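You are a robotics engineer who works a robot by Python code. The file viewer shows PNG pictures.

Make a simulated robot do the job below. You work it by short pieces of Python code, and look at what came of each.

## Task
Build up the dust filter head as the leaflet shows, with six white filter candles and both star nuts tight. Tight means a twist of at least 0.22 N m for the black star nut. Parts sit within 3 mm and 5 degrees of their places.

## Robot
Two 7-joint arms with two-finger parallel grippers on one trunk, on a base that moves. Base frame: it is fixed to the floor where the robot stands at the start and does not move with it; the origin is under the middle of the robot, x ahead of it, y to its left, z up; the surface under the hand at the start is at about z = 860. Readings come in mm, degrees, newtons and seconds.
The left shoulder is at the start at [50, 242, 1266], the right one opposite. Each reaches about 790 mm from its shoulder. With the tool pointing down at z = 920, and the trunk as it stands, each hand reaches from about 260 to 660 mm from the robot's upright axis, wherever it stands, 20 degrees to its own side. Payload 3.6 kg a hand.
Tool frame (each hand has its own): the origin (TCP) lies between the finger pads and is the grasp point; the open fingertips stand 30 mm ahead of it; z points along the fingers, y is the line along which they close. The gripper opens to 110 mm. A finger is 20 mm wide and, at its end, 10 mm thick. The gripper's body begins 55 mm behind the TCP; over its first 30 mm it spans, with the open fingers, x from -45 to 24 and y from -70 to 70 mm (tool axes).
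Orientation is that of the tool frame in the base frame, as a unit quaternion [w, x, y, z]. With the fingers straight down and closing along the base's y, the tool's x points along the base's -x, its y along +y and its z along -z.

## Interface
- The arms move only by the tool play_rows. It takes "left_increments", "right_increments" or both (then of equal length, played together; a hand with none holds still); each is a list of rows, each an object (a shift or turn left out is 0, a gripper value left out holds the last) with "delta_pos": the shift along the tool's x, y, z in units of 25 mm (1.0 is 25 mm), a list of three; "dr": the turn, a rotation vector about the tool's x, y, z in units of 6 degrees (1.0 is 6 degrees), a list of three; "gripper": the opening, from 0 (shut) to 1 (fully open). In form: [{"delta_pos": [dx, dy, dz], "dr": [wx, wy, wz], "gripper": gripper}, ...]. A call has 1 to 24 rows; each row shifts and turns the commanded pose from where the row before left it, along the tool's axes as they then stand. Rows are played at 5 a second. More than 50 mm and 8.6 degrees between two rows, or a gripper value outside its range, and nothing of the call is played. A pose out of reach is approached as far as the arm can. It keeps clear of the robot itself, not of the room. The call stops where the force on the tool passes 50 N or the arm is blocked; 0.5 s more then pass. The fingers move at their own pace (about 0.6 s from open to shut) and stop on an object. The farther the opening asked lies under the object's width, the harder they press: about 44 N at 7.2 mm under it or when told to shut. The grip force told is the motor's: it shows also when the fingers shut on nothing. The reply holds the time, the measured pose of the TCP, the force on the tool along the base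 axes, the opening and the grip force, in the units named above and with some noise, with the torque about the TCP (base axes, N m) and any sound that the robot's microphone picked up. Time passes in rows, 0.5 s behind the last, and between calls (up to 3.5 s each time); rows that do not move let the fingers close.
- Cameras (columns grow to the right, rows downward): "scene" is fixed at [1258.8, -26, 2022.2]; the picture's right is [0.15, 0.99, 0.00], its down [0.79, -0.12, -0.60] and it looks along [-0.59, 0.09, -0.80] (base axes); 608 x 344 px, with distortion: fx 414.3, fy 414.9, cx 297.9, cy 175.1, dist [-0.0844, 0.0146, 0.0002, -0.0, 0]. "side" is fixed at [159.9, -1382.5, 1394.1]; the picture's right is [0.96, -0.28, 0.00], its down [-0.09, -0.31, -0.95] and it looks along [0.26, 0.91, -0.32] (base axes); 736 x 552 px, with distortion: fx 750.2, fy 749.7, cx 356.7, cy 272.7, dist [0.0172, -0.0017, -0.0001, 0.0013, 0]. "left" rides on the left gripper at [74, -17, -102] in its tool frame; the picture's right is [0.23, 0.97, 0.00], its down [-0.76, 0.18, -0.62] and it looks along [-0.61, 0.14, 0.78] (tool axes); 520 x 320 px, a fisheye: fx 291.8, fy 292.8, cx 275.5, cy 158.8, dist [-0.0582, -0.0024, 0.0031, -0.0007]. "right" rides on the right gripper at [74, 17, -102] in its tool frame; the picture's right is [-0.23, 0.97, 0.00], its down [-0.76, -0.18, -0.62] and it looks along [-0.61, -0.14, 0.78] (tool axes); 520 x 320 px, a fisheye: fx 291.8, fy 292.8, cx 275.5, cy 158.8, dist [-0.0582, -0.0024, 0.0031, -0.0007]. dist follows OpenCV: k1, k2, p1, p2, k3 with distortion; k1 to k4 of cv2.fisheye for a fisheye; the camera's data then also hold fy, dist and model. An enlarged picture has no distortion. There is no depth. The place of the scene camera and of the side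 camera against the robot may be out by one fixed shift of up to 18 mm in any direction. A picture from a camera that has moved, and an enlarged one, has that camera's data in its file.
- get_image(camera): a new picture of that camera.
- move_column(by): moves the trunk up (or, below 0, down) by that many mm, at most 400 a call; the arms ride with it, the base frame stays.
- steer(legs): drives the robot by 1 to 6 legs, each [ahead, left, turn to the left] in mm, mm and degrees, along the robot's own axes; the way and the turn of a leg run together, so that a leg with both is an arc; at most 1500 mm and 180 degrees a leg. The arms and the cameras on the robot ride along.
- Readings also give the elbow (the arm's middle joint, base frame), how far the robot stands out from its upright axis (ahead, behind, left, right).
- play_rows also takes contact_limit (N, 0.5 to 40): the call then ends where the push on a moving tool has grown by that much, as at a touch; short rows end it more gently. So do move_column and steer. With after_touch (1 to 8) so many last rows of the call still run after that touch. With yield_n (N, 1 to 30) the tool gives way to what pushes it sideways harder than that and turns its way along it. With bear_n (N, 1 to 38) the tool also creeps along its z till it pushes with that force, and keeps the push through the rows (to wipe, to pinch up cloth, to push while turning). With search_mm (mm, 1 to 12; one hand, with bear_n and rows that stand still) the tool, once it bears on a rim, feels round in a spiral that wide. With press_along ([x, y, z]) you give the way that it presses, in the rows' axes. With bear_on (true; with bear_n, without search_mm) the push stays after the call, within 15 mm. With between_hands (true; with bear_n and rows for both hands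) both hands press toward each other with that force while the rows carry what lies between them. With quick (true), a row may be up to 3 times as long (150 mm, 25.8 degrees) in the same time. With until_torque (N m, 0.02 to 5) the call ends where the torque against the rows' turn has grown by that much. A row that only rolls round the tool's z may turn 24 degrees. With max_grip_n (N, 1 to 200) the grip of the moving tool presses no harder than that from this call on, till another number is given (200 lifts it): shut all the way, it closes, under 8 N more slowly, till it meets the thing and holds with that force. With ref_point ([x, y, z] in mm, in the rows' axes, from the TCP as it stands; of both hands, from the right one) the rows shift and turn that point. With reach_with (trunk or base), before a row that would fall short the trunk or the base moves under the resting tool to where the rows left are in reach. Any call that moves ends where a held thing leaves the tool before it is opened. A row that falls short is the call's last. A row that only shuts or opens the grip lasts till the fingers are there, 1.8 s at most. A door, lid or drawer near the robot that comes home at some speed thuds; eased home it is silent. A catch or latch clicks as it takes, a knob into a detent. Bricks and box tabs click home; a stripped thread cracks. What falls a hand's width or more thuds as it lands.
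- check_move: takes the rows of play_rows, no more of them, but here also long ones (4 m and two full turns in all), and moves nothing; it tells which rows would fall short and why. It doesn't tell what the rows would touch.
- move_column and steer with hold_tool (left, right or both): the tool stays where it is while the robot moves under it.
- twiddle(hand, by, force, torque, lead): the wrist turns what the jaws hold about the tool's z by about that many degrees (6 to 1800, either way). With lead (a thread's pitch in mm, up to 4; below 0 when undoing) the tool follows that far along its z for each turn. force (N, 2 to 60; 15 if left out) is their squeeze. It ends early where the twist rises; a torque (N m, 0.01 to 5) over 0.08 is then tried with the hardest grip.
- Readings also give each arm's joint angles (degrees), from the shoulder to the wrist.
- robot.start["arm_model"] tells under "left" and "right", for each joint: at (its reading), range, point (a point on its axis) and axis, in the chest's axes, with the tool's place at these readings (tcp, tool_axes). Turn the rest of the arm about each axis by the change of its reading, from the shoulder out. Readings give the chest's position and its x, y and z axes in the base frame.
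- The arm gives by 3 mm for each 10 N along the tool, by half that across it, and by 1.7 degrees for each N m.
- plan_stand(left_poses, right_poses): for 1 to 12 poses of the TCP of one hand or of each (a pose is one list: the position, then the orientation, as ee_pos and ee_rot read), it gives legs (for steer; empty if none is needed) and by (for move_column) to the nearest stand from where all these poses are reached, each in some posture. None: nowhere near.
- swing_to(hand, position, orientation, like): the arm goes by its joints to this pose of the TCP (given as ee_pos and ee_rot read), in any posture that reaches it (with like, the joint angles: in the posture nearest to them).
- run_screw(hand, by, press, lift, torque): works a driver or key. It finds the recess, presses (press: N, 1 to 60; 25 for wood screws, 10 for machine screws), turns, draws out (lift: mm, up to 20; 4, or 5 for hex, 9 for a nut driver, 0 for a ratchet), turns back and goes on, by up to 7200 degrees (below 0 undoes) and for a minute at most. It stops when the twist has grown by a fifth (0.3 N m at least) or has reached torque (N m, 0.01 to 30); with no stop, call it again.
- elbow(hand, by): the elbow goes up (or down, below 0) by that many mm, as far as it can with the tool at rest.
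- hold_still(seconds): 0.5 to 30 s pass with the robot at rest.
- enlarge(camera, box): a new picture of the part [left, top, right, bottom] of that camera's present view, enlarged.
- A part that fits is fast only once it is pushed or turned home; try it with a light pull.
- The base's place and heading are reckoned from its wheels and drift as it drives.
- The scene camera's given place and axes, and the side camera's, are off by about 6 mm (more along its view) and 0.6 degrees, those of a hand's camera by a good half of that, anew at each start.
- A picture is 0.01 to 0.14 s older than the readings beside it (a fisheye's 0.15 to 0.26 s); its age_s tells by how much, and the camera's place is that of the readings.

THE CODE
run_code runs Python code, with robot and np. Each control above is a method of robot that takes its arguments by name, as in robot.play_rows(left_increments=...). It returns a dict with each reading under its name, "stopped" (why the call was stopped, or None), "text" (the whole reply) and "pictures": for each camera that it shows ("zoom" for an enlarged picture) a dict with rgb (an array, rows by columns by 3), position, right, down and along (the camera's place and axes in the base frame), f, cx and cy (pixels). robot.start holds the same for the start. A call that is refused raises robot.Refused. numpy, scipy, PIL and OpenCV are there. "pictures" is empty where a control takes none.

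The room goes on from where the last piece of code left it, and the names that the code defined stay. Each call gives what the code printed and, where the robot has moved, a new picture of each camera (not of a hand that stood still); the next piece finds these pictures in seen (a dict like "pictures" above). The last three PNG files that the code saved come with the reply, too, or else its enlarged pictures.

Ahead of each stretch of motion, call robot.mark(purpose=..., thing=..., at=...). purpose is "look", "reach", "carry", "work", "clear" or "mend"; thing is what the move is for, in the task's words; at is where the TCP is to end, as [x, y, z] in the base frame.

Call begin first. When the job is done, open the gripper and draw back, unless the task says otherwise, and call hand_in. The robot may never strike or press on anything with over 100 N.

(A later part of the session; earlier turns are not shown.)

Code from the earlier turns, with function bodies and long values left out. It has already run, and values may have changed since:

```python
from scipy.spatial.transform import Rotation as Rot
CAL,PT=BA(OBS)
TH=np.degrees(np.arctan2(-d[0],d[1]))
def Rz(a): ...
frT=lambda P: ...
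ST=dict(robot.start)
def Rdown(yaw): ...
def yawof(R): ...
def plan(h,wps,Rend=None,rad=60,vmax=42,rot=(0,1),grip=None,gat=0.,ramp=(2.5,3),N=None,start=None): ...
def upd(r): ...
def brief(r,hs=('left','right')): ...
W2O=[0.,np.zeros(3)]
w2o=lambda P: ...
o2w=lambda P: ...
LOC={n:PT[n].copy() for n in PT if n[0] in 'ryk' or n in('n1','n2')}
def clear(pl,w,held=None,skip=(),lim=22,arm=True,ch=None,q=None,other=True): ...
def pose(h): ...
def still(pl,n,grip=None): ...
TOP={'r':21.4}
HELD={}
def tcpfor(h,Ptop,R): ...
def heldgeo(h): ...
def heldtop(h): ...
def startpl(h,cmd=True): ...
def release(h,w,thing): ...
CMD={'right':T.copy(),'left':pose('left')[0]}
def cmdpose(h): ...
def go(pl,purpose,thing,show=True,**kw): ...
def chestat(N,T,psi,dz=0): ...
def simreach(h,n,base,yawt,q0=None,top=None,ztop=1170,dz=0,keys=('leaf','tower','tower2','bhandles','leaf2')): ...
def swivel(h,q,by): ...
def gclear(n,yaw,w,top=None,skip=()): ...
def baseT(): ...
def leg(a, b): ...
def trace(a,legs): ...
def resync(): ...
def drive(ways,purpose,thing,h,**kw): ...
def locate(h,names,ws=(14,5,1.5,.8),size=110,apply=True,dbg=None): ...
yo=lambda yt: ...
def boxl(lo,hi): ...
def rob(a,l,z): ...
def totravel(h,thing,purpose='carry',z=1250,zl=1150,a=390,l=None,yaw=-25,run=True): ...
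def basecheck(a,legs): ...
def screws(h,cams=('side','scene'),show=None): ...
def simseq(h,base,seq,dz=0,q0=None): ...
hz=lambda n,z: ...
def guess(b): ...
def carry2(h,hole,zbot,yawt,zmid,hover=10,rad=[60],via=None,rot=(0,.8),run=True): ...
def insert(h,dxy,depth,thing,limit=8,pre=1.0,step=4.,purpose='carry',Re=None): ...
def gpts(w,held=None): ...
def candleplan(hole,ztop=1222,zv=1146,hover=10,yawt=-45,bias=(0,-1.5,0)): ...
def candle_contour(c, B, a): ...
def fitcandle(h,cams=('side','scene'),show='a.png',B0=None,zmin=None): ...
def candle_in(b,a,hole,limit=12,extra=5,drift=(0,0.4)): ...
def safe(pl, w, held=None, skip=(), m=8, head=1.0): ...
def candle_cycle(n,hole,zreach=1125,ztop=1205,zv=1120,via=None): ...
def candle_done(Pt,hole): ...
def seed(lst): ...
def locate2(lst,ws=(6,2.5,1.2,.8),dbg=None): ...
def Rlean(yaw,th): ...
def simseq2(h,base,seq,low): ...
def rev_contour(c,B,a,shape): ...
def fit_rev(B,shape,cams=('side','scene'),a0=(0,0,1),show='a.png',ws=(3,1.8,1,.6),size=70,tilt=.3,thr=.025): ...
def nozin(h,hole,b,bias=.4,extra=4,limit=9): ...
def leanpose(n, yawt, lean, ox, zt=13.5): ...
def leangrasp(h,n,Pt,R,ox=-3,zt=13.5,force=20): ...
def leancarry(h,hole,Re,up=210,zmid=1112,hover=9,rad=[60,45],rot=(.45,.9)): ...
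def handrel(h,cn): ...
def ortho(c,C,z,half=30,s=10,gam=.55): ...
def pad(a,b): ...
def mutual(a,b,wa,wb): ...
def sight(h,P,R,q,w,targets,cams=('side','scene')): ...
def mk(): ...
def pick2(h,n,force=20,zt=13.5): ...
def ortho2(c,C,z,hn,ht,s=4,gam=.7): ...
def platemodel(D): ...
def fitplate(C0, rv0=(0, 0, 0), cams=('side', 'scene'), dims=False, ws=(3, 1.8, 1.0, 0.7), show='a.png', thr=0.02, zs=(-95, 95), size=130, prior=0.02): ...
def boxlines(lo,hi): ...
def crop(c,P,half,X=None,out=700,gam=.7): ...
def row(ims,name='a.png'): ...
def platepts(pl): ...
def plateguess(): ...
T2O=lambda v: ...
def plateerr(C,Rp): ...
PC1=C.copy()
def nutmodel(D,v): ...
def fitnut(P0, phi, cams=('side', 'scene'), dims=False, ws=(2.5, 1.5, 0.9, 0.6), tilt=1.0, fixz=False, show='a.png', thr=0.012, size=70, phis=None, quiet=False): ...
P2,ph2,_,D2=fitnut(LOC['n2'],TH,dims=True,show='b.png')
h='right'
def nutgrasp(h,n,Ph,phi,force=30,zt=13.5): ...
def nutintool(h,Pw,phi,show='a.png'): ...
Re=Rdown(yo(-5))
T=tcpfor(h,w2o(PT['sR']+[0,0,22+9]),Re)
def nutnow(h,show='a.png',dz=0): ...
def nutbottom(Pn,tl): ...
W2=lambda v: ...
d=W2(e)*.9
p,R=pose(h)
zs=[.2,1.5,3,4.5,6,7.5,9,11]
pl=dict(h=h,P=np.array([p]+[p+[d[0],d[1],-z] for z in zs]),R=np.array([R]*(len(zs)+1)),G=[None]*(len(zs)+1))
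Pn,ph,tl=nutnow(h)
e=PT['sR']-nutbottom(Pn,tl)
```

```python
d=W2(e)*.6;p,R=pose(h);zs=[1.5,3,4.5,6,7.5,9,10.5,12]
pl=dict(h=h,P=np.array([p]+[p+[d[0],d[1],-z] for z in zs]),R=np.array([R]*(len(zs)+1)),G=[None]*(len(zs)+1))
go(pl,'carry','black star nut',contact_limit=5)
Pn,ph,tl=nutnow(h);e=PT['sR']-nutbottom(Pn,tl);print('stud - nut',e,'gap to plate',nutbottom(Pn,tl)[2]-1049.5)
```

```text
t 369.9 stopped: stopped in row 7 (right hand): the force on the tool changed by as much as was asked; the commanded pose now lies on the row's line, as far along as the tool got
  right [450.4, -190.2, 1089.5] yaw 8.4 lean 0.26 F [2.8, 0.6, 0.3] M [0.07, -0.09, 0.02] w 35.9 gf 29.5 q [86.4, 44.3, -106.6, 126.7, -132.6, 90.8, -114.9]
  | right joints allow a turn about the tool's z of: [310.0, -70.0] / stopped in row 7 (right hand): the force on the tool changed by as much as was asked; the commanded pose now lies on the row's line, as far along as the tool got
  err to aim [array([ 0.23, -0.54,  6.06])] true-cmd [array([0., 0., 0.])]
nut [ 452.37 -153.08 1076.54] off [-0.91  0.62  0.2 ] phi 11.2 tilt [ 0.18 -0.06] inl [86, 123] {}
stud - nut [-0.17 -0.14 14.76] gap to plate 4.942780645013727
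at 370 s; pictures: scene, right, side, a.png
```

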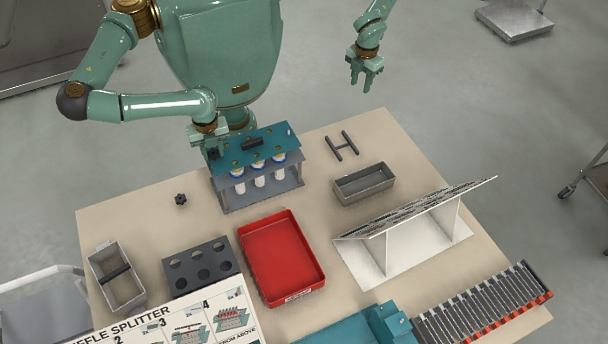

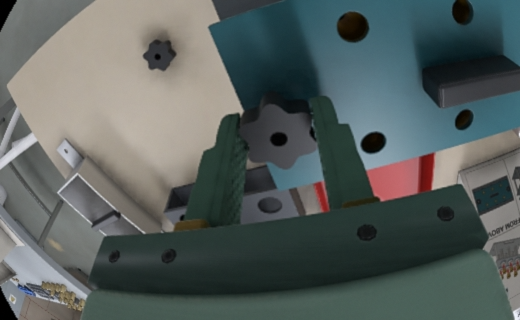

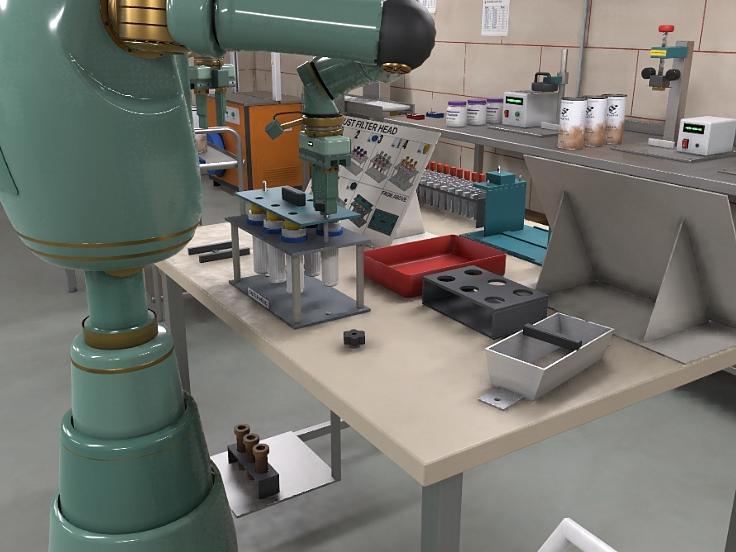

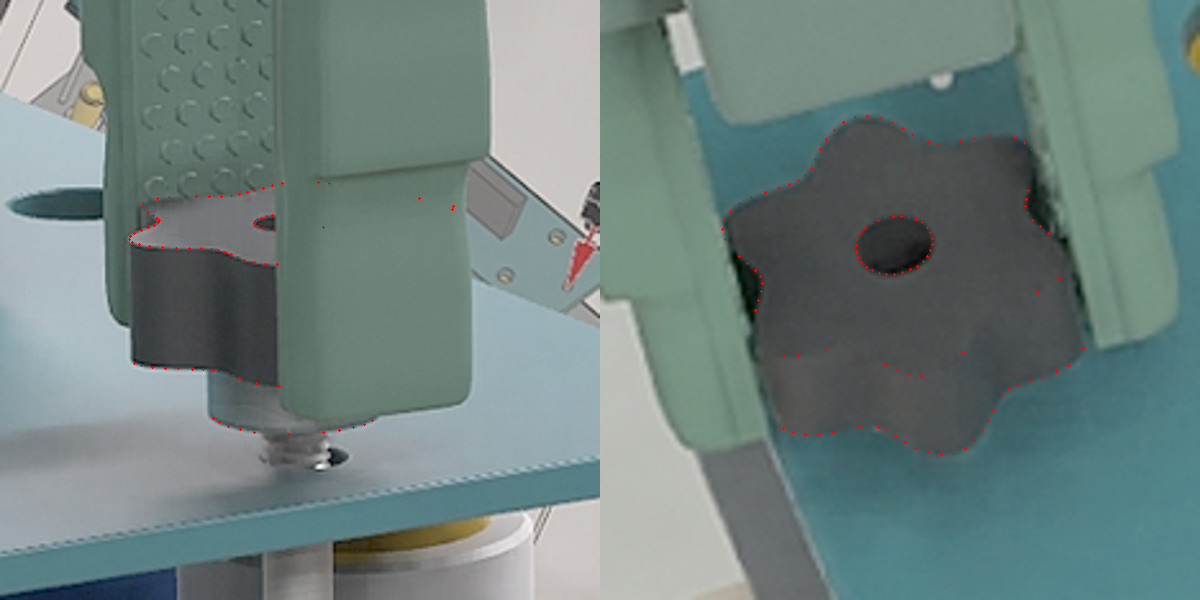

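```python
z0=Pn[2]
def twd(h,by,torque,force=15,lead=1.25):
    p,R=pose(h);robot.mark(purpose='work',thing='black star nut',at=[round(float(x),1) for x in p-[0,0,lead*by/360]])
    t0=ST['clock'];r=upd(robot.twiddle(hand=h,by=by,force=force,torque=torque,lead=lead));brief(r,[h]);CMD[h]=pose(h)[0];print('took',ST['clock']-t0);return r
def nutat(s,z,show='a.png'):
    Pn,ph,tl,_=fitnut(np.r_[PT[s][:2],z],0,phis=[0,15,30,45],ws=(3,2,1.3,.9,.6),tilt=.3,show=show);print('gap to plate %.2f'%(Pn[2]-22.1-1049.6),'off stud',(Pn-PT[s])[:2]);return Pn,ph,tl
r=twd(h,360,.06)
Pn,ph,tl=nutat('sR',z0-1.2);print('sank',z0-Pn[2])
```

```text
t 389.8 stopped: None
  right [449.7, -190.0, 1088.7] yaw -172.0 lean 0.23 F [-1.1, -0.6, -0.4] M [0.01, 0.04, 0.02] w 55.1 gf 0.1 q [67.9, 45.9, -85.8, 126.3, -145.4, 108.1, 52.9]
  | fingers rolled: 360.0 / strokes: 3
took 19.900000000000034
nut [ 452.38 -153.04 1075.26] off [ 0.16  0.11 -0.08] phi 11.0 tilt [0.05 0.04] inl [109, 129] {}
gap to plate 3.56 off stud [0.16 0.11]
sank 1.2778884682134048
at 390 s; pictures: scene, right, side, a.png
```

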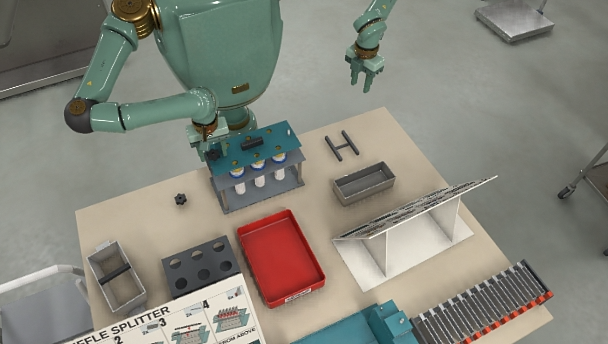

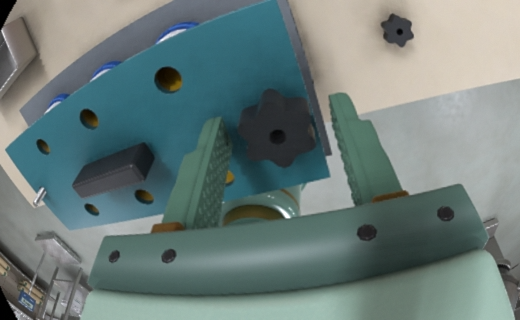

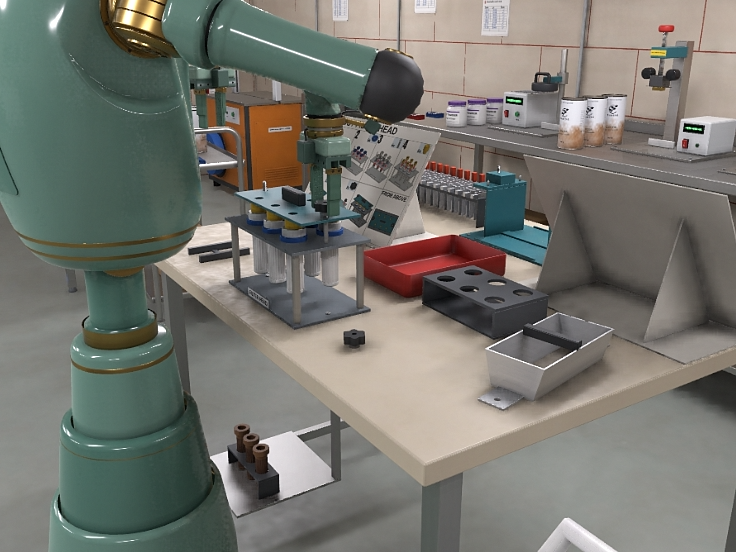

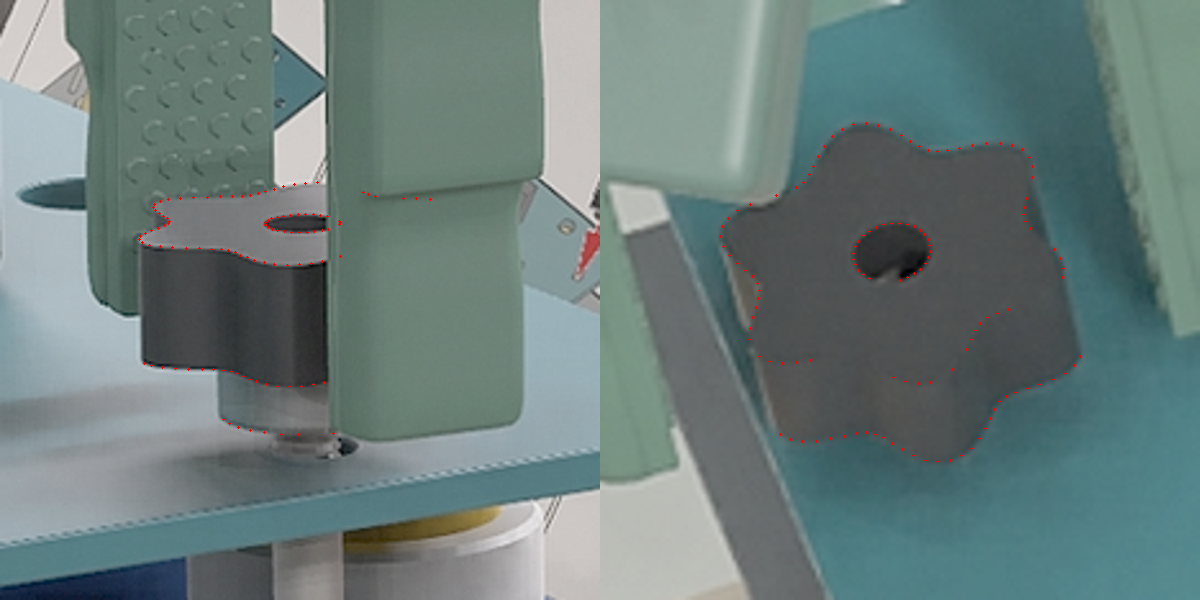

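```python
z0=Pn[2];r=twd(h,1080,.06)
Pn,ph,tl=nutat('sR',z0-3.5);print('sank',z0-Pn[2])
C,Rp,D=fitplate(PC1,[0,0,0],ws=(2,1.3,.9,.7),show='b.png')
```

```text
t 458.0 stopped: None
  right [451.7, -190.1, 1085.6] yaw 77.4 lean 0.77 F [0.1, -0.7, 0.0] M [0.01, 0.05, 0.01] w 55.1 gf 0.0 q [50.3, 42.2, -66.4, 126.3, -164.2, 128.0, 147.1]
  | fingers rolled: 1010.0 / strokes: 7
took 68.19999999999999
nut [ 452.35 -153.04 1071.83] off [0.13 0.11 0.07] phi 22.2 tilt [-0.02  0.02] inl [153, 68] {}
gap to plate 0.13 off stud [0.13 0.11]
sank 3.433668170924875
plate [ 393.26 -151.2  1049.68] rot [ 0.2   0.05 -0.05] inl [169, 182, 161, 203] {}
at 458 s; pictures: scene, right, side, a.png, b.png
```

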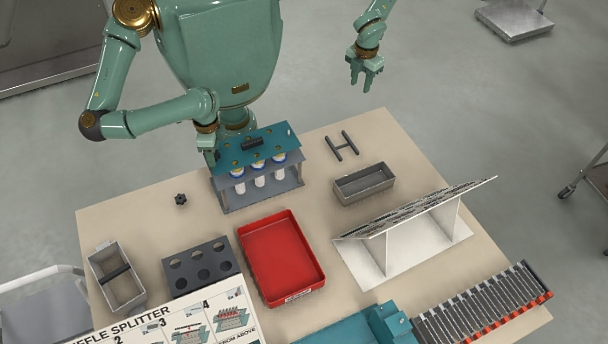

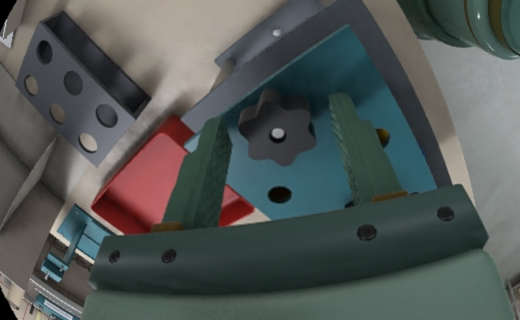

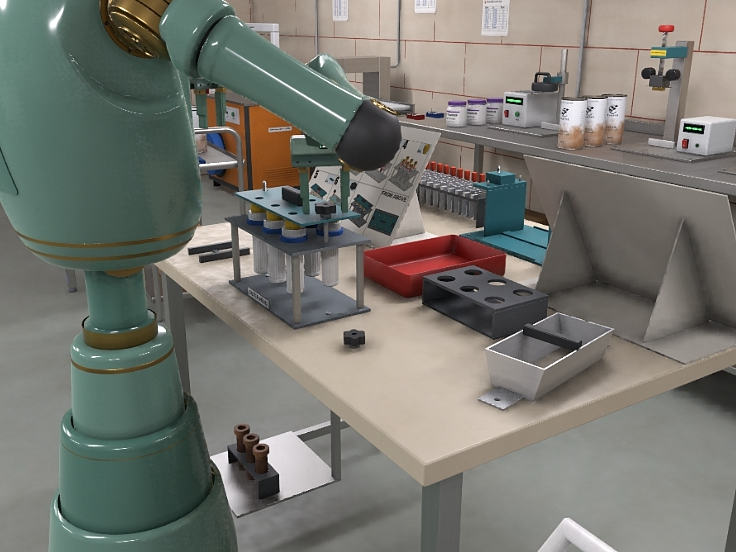

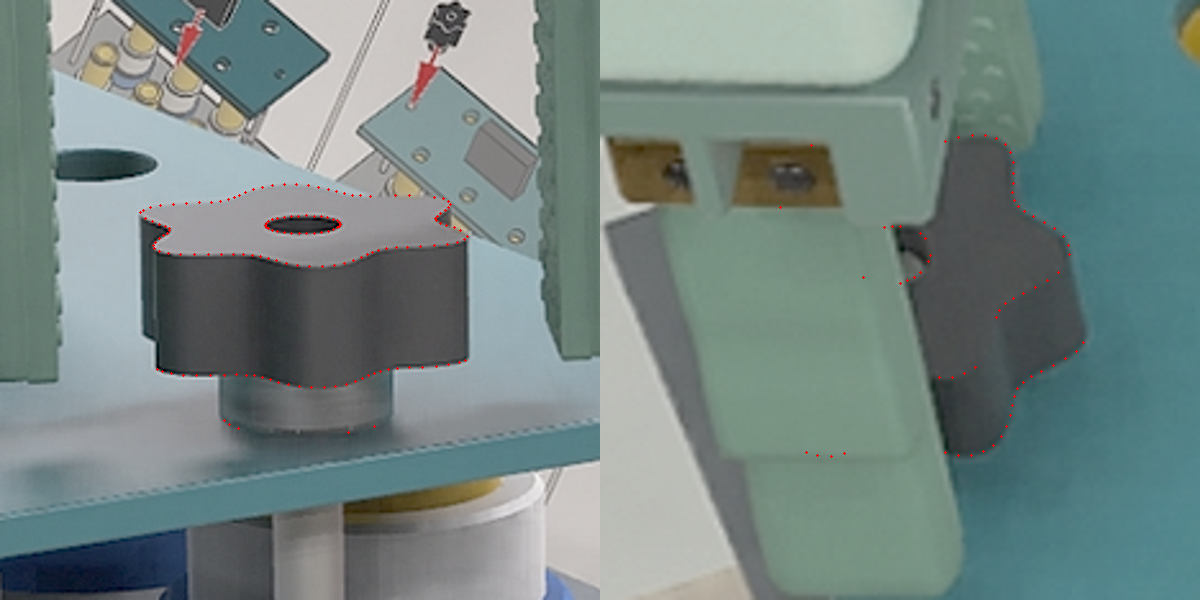

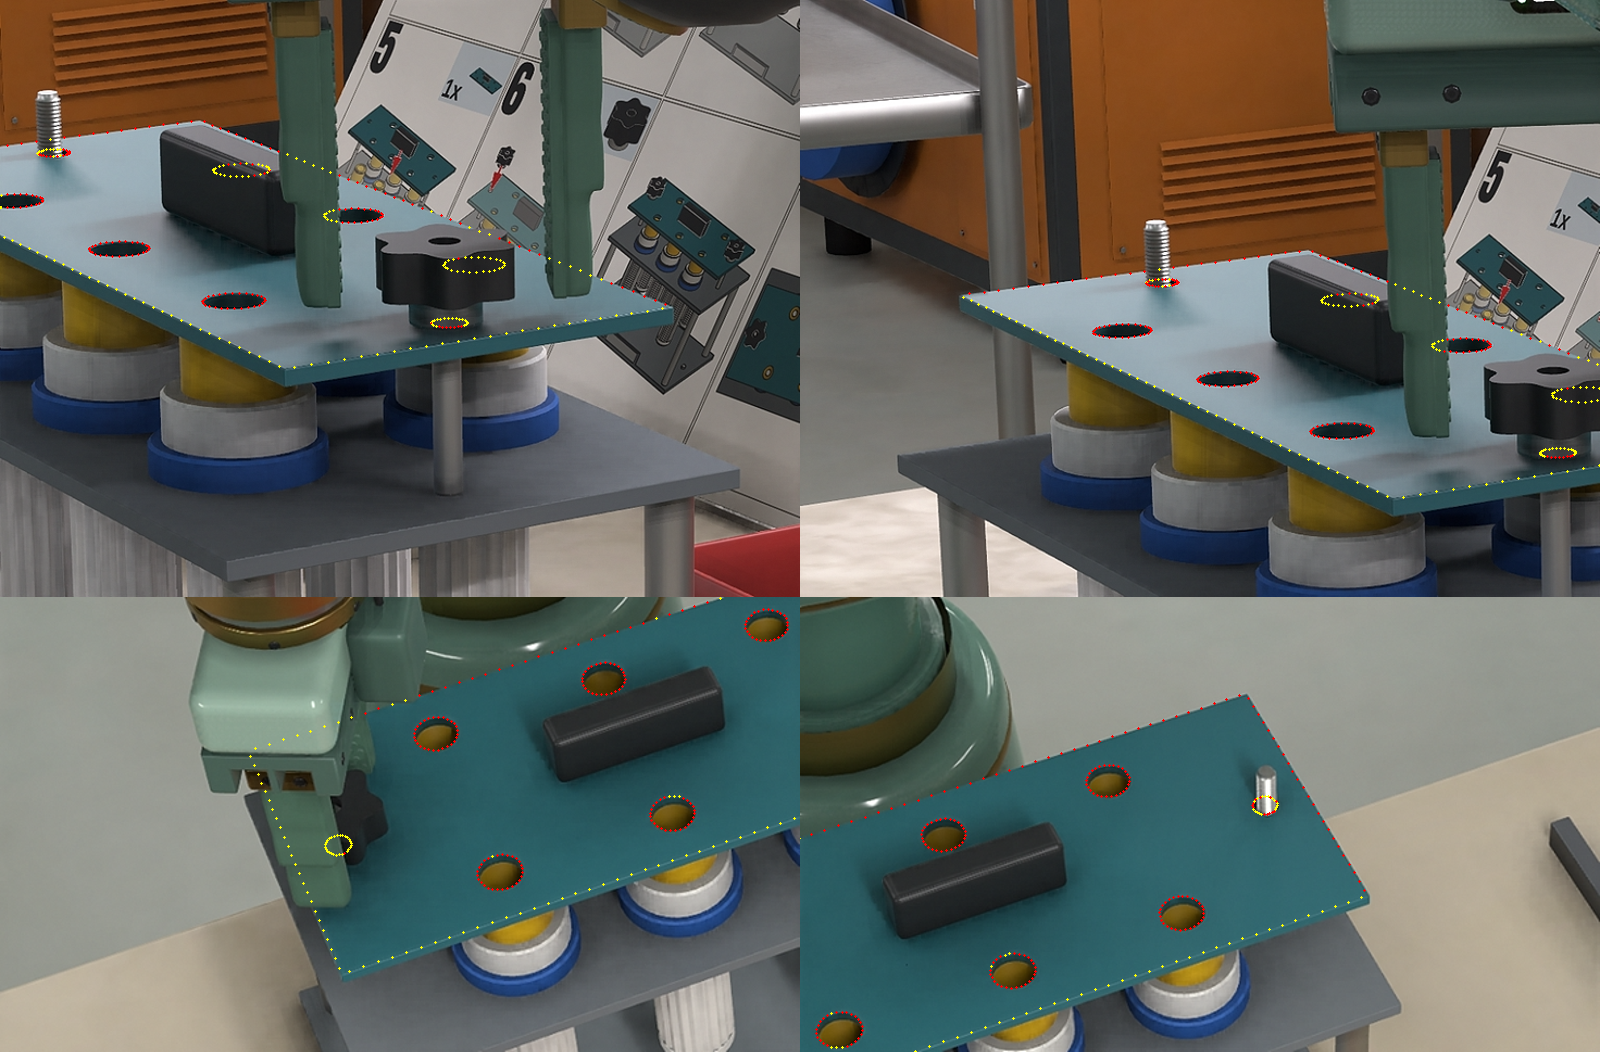

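```python
print(r['text']);print([k for k in r]);print(pose('right')[0],yawof(pose('right')[1]))
```

```text
clock: 458.0
left_ee_pos: [334.6, 286.0, 1177.7]
left_ee_rot: [0.0, 0.479, 0.878, -0.002]
left_contact_force: [0.4, 0.8, 0.2]
left_mean force: [0.14, -0.08, 0.06]
left_moment: [-0.02, -0.02, 0.02]
left_grip_width: 39.7
left_gripper_force: 0.1
left_joint angles: [100.4, 73.8, -103.7, 126.4, 120.6, -101.8, 11.2]
left_elbow: [83.8, 433.2, 1395.4]
right_ee_pos: [451.7, -190.1, 1085.6]
right_ee_rot: [0.003, -0.625, 0.78, -0.006]
right_contact_force: [0.1, -0.7, 0.0]
right_mean force: [-0.28, 0.0, -0.3]
right_moment: [0.01, 0.05, 0.01]
right_grip_width: 55.1
right_gripper_force: 0.0
right_joint angles: [50.3, 42.2, -66.4, 126.3, -164.2, 128.0, 147.1]
right_elbow: [424.4, -475.0, 1231.0]
trunk travel left (down, up): [-499.0, 264.0]
robot x, y, heading: [90.7, -118.9, 15.6]
stands out: [403.0, 301.0, 602.0, 503.0]
chest position: [103.3, -115.7, 1385.4]
chest axes: [[0.963, 0.2681, -0.0283], [-0.2682, 0.9634, 0.0], [0.0273, 0.0076, 0.9996]]
fingers rolled: 1010.0
strokes: 7
['stopped', 'text', 'clock', 'left_ee_pos', 'left_ee_rot', 'left_contact_force', 'left_mean force', 'left_moment', 'left_grip_width', 'left_gripper_force', 'left_joint angles', 'left_elbow', 'right_ee_pos', 'right_ee_rot', 'right_contact_force', 'right_mean force', 'right_moment', 'right_grip_width', 'right_gripper_force', 'right_joint angles', 'right_elbow', 'trunk travel left (down, up)', 'robot x, y, heading', 'stands out', 'chest position', 'chest axes', 'fingers rolled', 'strokes', 'pictures']
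[ 449.43 -189.11 1085.91] 77.56154035577924
at 458 s; pictures: none, as the robot has not moved
```

```python
def nutrel(h,Pw,phiw,show='a.png'):
    Ph,phh,_,_=fitnut(w2o(Pw),phiw+W2O[0],cams=(h,),ws=(3,2,1.3,.9,.6),show=show);p,R=pose(h);print('nut in tool',R.T@(Ph-p),'lobe-yaw %.1f'%((phh-yawof(R)+30)%60-30));return Ph,phh
Ph,phh=nutrel(h,Pn,ph);o=screws(h);p,R=pose(h)
if o is not None: print('fixed cams',(Rz(-W2O[0])@R).T@(Pn-o2w(p)-o))
print(R[:,2]);g=robot.get_image(camera='scene');print([k for k in g])
```

```text
nut [ 449.88 -189.31 1072.72] off [-0.05 -0.69  0.89] phi 19.5 tilt [-0.04 -0.02] inl [148] {}
nut in tool [ 0.07 -0.32 13.2 ] lobe-yaw 1.9
   side 4 screws; offset [-1.19 -0.04 -1.75] score 0.18
   scene 2 screws; offset [-0.56 -2.18  0.83] score 0.33
   true - derived (world) [-1.98 -2.53 -1.13]
fixed cams [-3.43 -1.77 12.97]
[ 0.01 -0.   -1.  ]
['stopped', 'text', 'taken', 'pictures']
at 458 s; pictures: a.png
```

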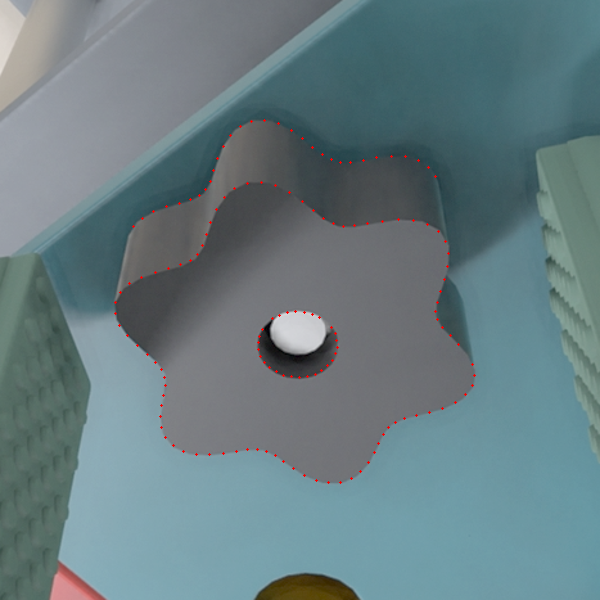

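```python
def roll(h,deg,step,grip=None,purpose='work',pre=[],post=[],**kw):
    n=int(np.ceil(abs(deg)/step-1e-9));rs=pre+[dict(dr=[0,0,deg/n/6],**({} if grip is None else {'gripper':grip/110})) for _ in range(n)]+post
    robot.mark(purpose=purpose,thing='black star nut',at=[round(float(x),1) for x in pose(h)[0]]);y0=yawof(pose(h)[1])
    r=upd(robot.play_rows(**{h+'_increments':rs},**kw));brief(r,[h]);CMD[h]=pose(h)[0];print('rolled %.1f'%(-((yawof(pose(h)[1])-y0+180+deg)%360-180-deg)));return r
r=roll(h,-181.9,23,grip=47,post=[{}])
Ph,phh=nutrel(h,Pn,ph)
```

```text
t 460.2 stopped: None
  right [450.7, -189.7, 1087.0] yaw -100.5 lean 0.46 F [0.0, -0.3, -0.3] M [0.0, 0.0, -0.01] w 46.9 gf 0.0 q [86.8, 43.7, -107.6, 126.3, -132.6, 90.5, -5.5]
  | right joints allow a turn about the tool's z of: [200.0, -190.0]
rolled -181.8
nut [ 450.5  -189.43 1072.44] off [ 0.57 -0.81  0.61] phi 19.4 tilt [-0.   -0.03] inl [142] {}
nut in tool [-0.01  0.42 12.6 ] lobe-yaw 0.1
at 460 s; pictures: scene, right, side, a.png
```

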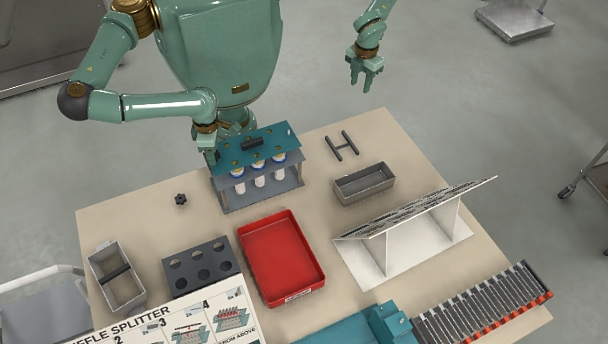

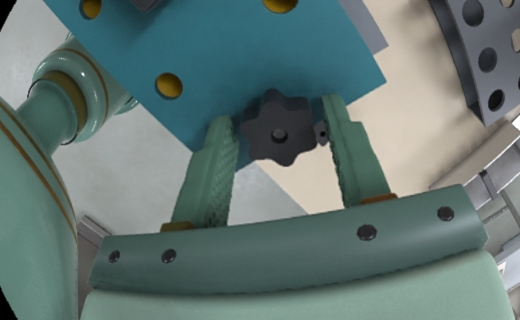

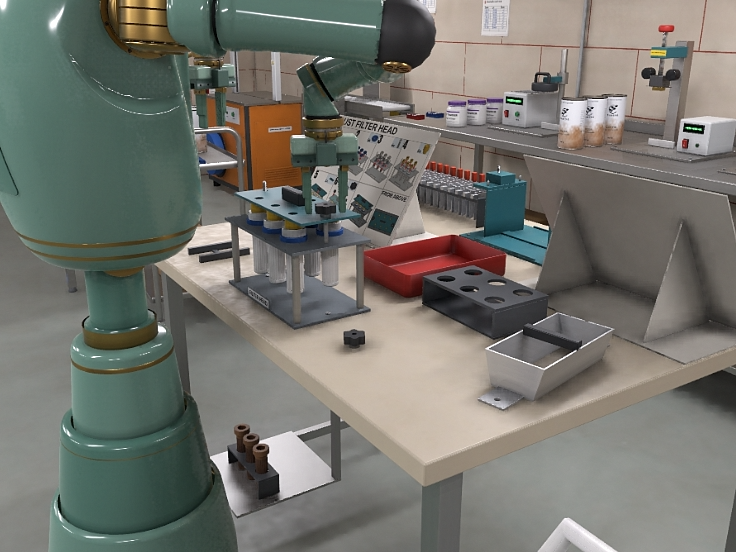

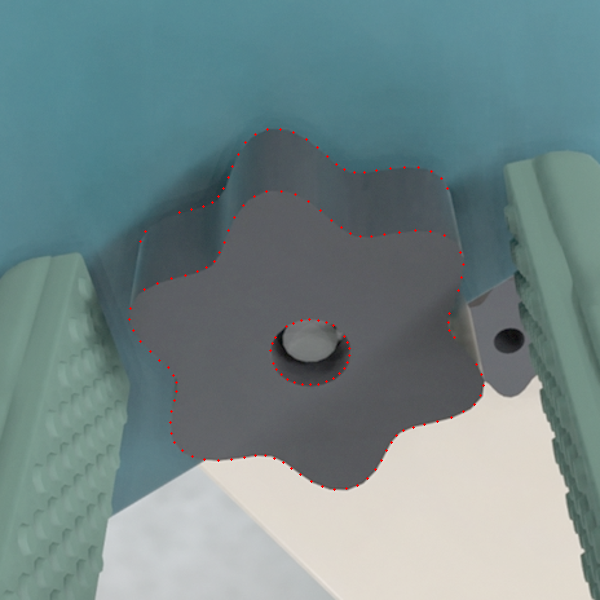

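```python
go(still(startpl(h),1,0),'work','black star nut',max_grip_n=200)
r=roll(h,72,3,until_torque=.12)
Pn,ph,tl=nutat('sR',1071.7)
C,Rp,D=fitplate(PC1,[0,0,0],ws=(2,1.3,.9,.7),show=None)
```

```text
t 461.2 stopped: None
  right [451.0, -189.4, 1086.8] yaw -100.5 lean 0.58 F [2.4, -0.9, 1.9] M [0.01, -0.04, 0.03] w 35.6 gf 43.8 q [86.8, 43.6, -107.6, 126.2, -132.7, 90.6, -5.4]
  | right joints allow a turn about the tool's z of: [200.0, -190.0]
  err to aim [array([ 0.32,  0.3 , -0.17])] true-cmd [array([ 0.32,  0.3 , -0.17])]
t 466.3 stopped: None
  right [450.2, -190.2, 1084.9] yaw -172.5 lean 0.51 F [0.2, 1.7, 0.6] M [0.06, 0.19, 0.02] w 35.6 gf 44.3 q [75.5, 45.2, -95.2, 126.0, -140.5, 101.0, 59.2]
  | right joints allow a turn about the tool's z of: [130.0, -260.0]
rolled 71.9
nut [ 452.39 -153.05 1071.57] off [ 0.17  0.1  -0.13] phi 10.3 tilt [0.04 0.06] inl [82, 118] {}
gap to plate -0.13 off stud [0.17 0.1 ]
plate [ 393.25 -151.2  1049.67] rot [ 0.2   0.06 -0.05] inl [172, 183, 161, 201] {}
at 466 s; pictures: scene, right, side, a.png
```

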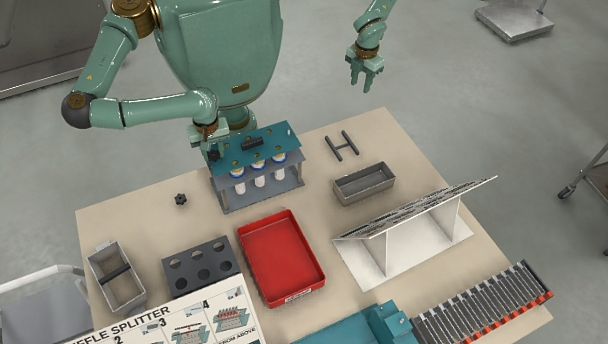

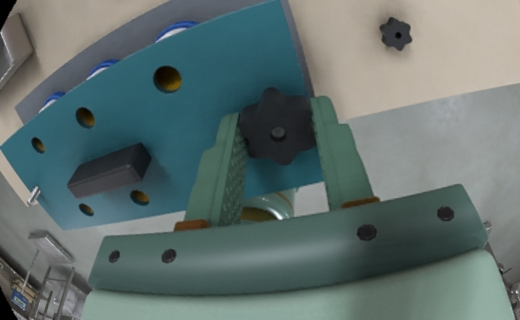

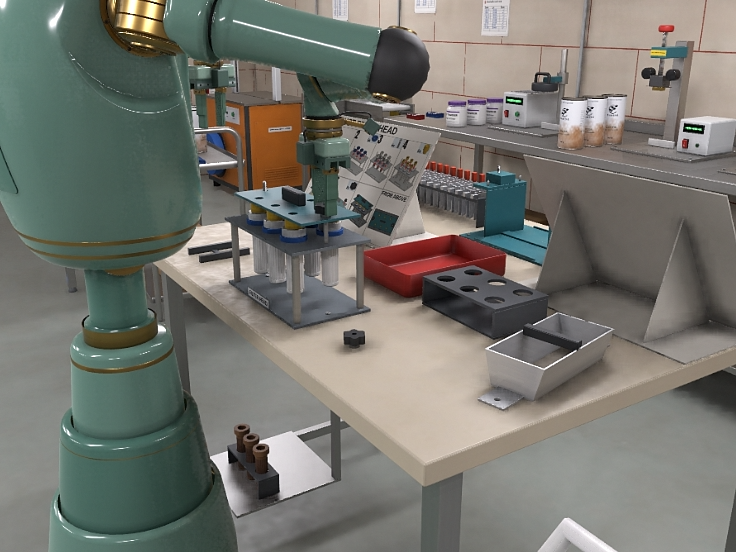

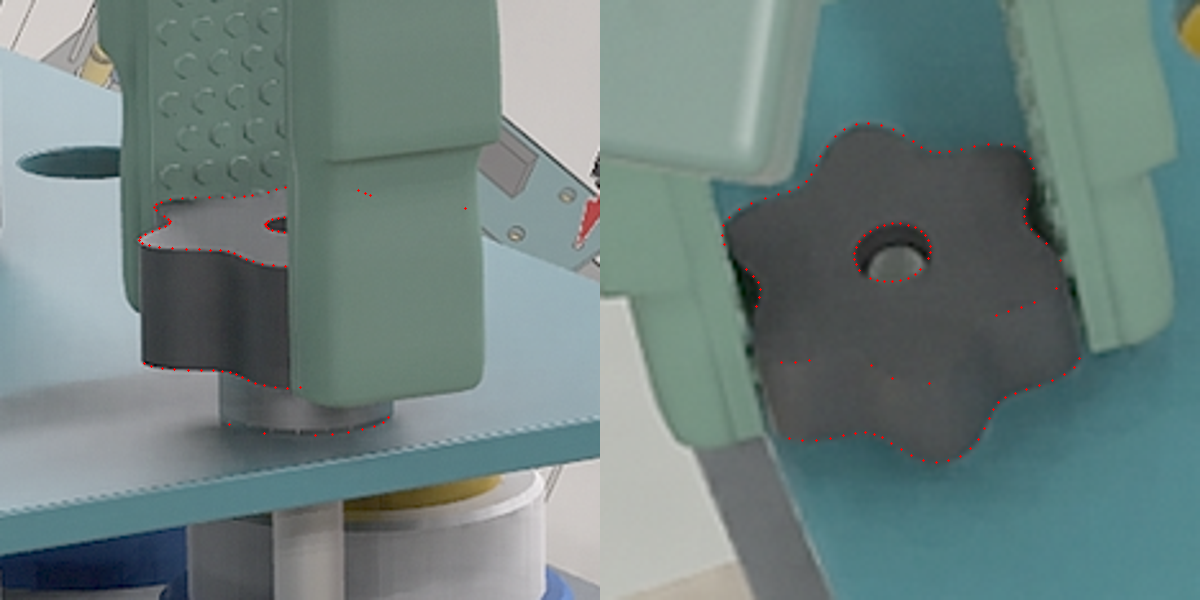

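```python
r=roll(h,72,3,until_torque=.12)
Pn,ph,tl=nutat('sR',1071.4)
C,Rp,D=fitplate(PC1,[0,0,0],ws=(2,1.3,.9,.7),show=None)
```

```text
t 471.3 stopped: None
  right [450.6, -189.7, 1084.7] yaw 115.6 lean 0.49 F [1.2, 2.5, -0.1] M [0.04, 0.26, 0.06] w 35.6 gf 43.6 q [62.9, 44.8, -80.9, 125.7, -150.3, 113.5, 121.6]
  | right joints allow a turn about the tool's z of: [60.0, -330.0]
rolled 71.9
nut [ 452.41 -153.01 1071.32] off [ 0.19  0.14 -0.08] phi 58.1 tilt [ 0.03 -0.08] inl [107, 55] {}
gap to plate -0.38 off stud [0.19 0.14]
plate [ 393.26 -151.32 1050.15] rot [ 0.44  0.05 -0.04] inl [167, 173, 143, 196] {}
at 471 s; pictures: scene, right, side, a.png
```

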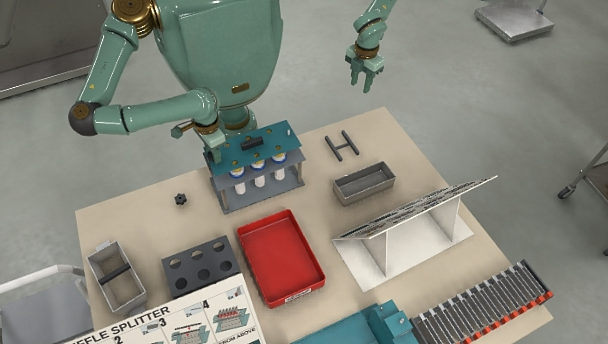

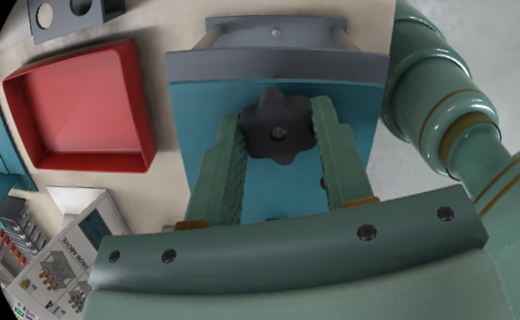

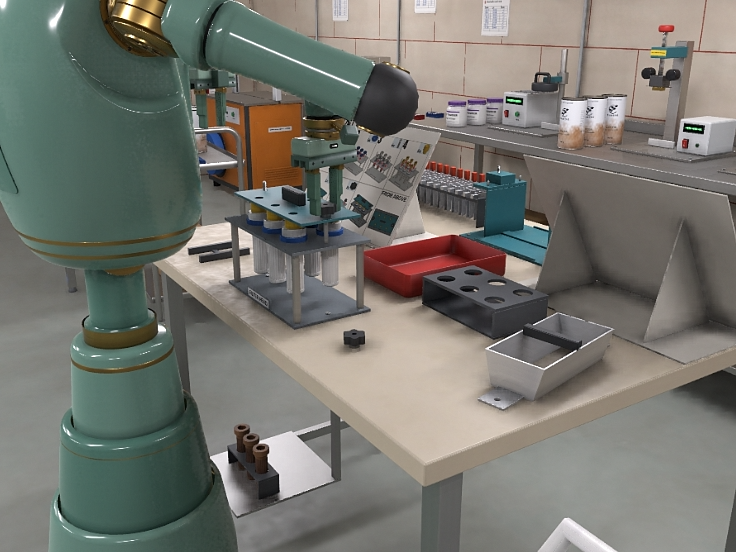

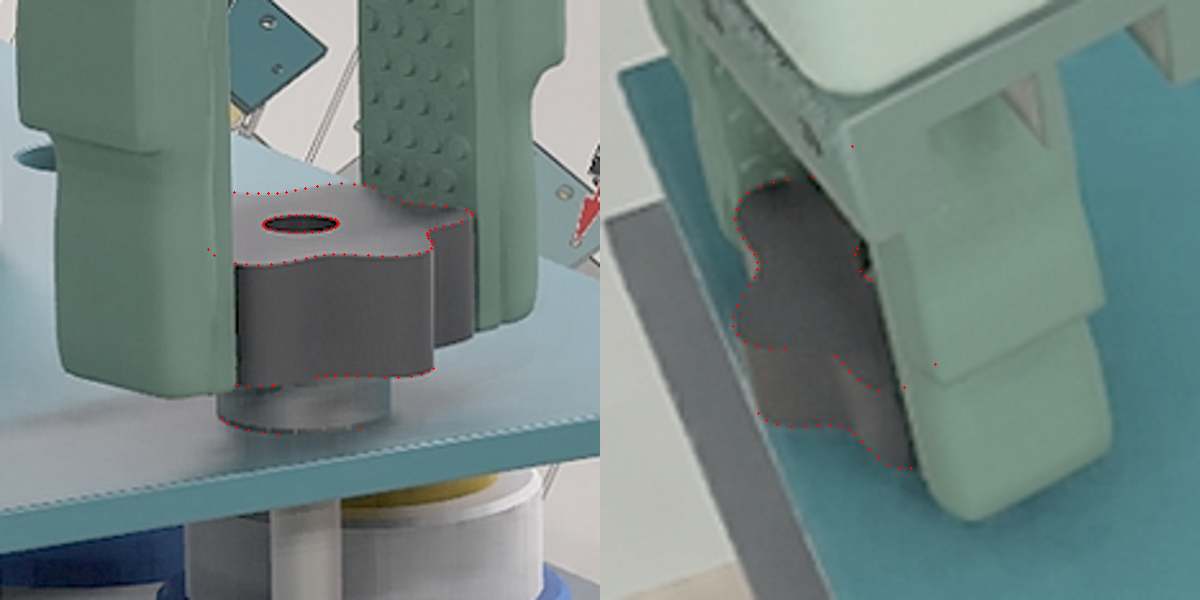

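```python
r=roll(h,-40,10,post=[{}])
Pn,ph,tl=nutat('sR',1071.4,show=None)
C,Rp,D=fitplate(PC1,[0,0,0],ws=(2,1.3,.9,.7),show=None)
LOC['n1']=Pn.copy();del HELD[h]
print('yaw_t',yawof(pose(h)[1])-TH-W2O[0]-360)
Pn2=LOC['n2'].copy();TOP['n']=13.5
for yt in(-180,-120): print(yt,gclear('n2',yt+TH,48))
```

```text
t 472.5 stopped: None
  right [450.3, -190.0, 1084.8] yaw 155.0 lean 0.49 F [-0.9, 1.9, 0.8] M [-0.08, 0.07, -0.09] w 35.6 gf 43.8 q [71.0, 45.4, -89.8, 126.1, -144.0, 105.7, 88.4]
  | right joints allow a turn about the tool's z of: [100.0, -290.0]
rolled -39.5
nut [ 452.45 -153.07 1071.47] off [0.23 0.08 0.07] phi 37.6 tilt [-0.19  0.06] inl [67, 97] {}
gap to plate -0.23 off stud [0.23 0.08]
plate [ 393.2  -151.24 1049.87] rot [ 0.24  0.06 -0.08] inl [181, 190, 151, 203] {}
yaw_t -218.0653043085774
-180 []
-120 [(15.5, 'cam', 'frame'), (20.5, 'cam', 'plate'), (21.1, 'cam', 'n1')]
at 473 s; pictures: scene, right, side, 1144_zoom.png, 1145_zoom.png, 1146_zoom.png
```

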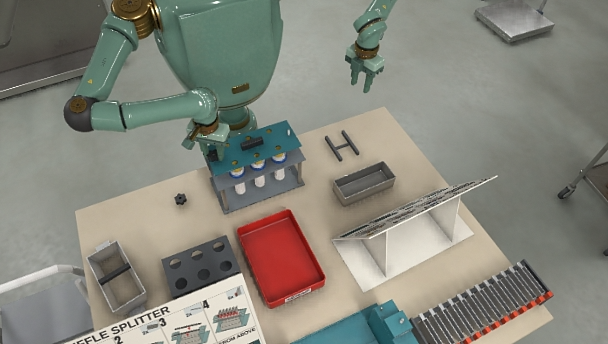

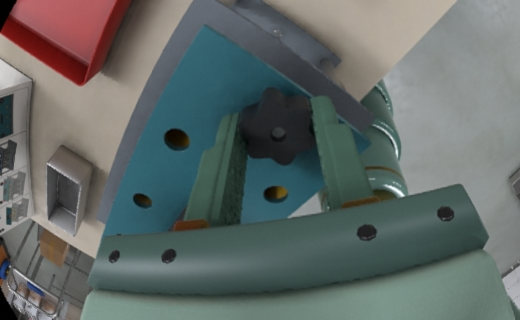

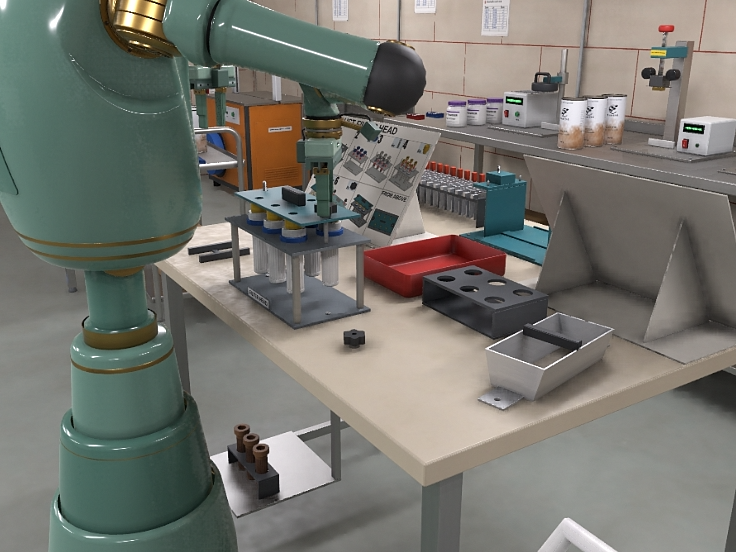

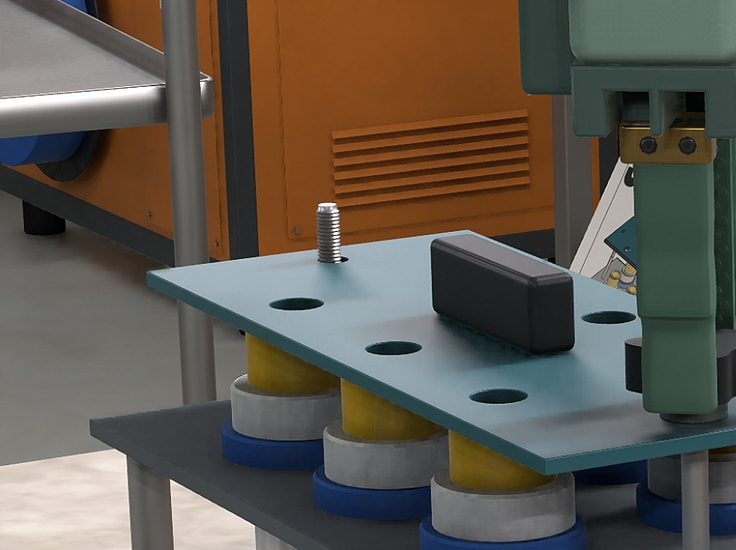

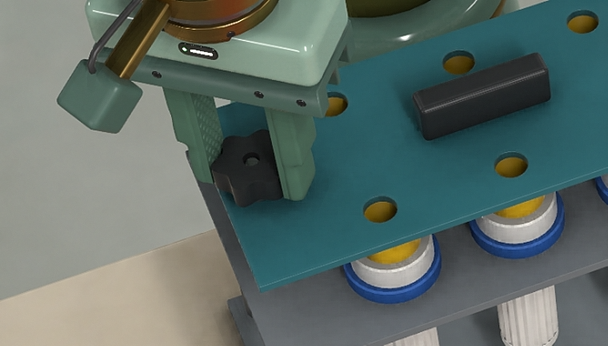

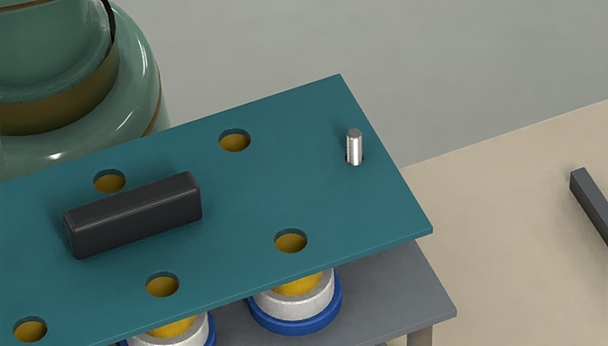

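```python
release(h,48,'black star nut')
p,R=cmdpose(h);Th=w2o(LOC['n2']+[0,0,13.5+38]);Re=Rdown(yo(-179.4))
pl=still(plan(h,[[p[0],p[1],1135],[Th[0],Th[1],1135],Th],Re,rad=[25,75],rot=(.12,.7),start=(p,R),ramp=(2.5,3.5)),2)
clear(pl,48,skip=());safe(pl,48,m=3)
go(pl,'reach','black star nut')
Ph,phh=nutrel(h,LOC['n2'],ph2);print('hand cam - fixed',Ph-w2o(LOC['n2']));o=screws(h)
```

```text
q end [  57.   63. -102.  115. -146.   71.   46.] ikerr 0.0
  rows 14 clear: [(4.0, 'fing', 'n1', 'row 0.0'), (4.3, 'fing', 'plate', 'row 0.0'), (18.4, 'fing', 'y1', 'row 0.0'), (19.8, 'fing', 'sR', 'row 0.0'), (21.9, 'fing', 'n2', 'row 12.0'), (379, 'hand', 'other hand', '')]
t 476.0 stopped: None
  right [455.1, -330.4, 936.8] yaw -166.2 lean 0.11 F [-0.1, 1.0, 0.7] M [-0.01, 0.0, -0.04] w 47.5 gf 0.1 q [57.0, 62.8, -101.9, 114.6, -146.0, 70.9, 45.7]
  | right joints allow a turn about the tool's z of: [150.0, -240.0]
  err to aim [array([ 0.91,  0.04, -0.3 ])] true-cmd [array([ 0.91,  0.04, -0.3 ])]
nut [ 454.09 -327.24  883.14] off [ 0.31  0.59 -0.96] phi 13.9 tilt [ 0.01 -0.02] inl [143] {}
nut in tool [-0.45 -0.84 52.16] lobe-yaw 0.1
hand cam - fixed [ 0.31  0.59 -0.96]
   side 6 screws; offset [-0.36  0.09 -0.02] score 0.19
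   scene 4 screws; offset [-0.53 -0.31  0.48] score 0.24
   true - derived (world) [-0.6  -0.41  0.23]
at 476 s; pictures: scene, right, side, a.png
```

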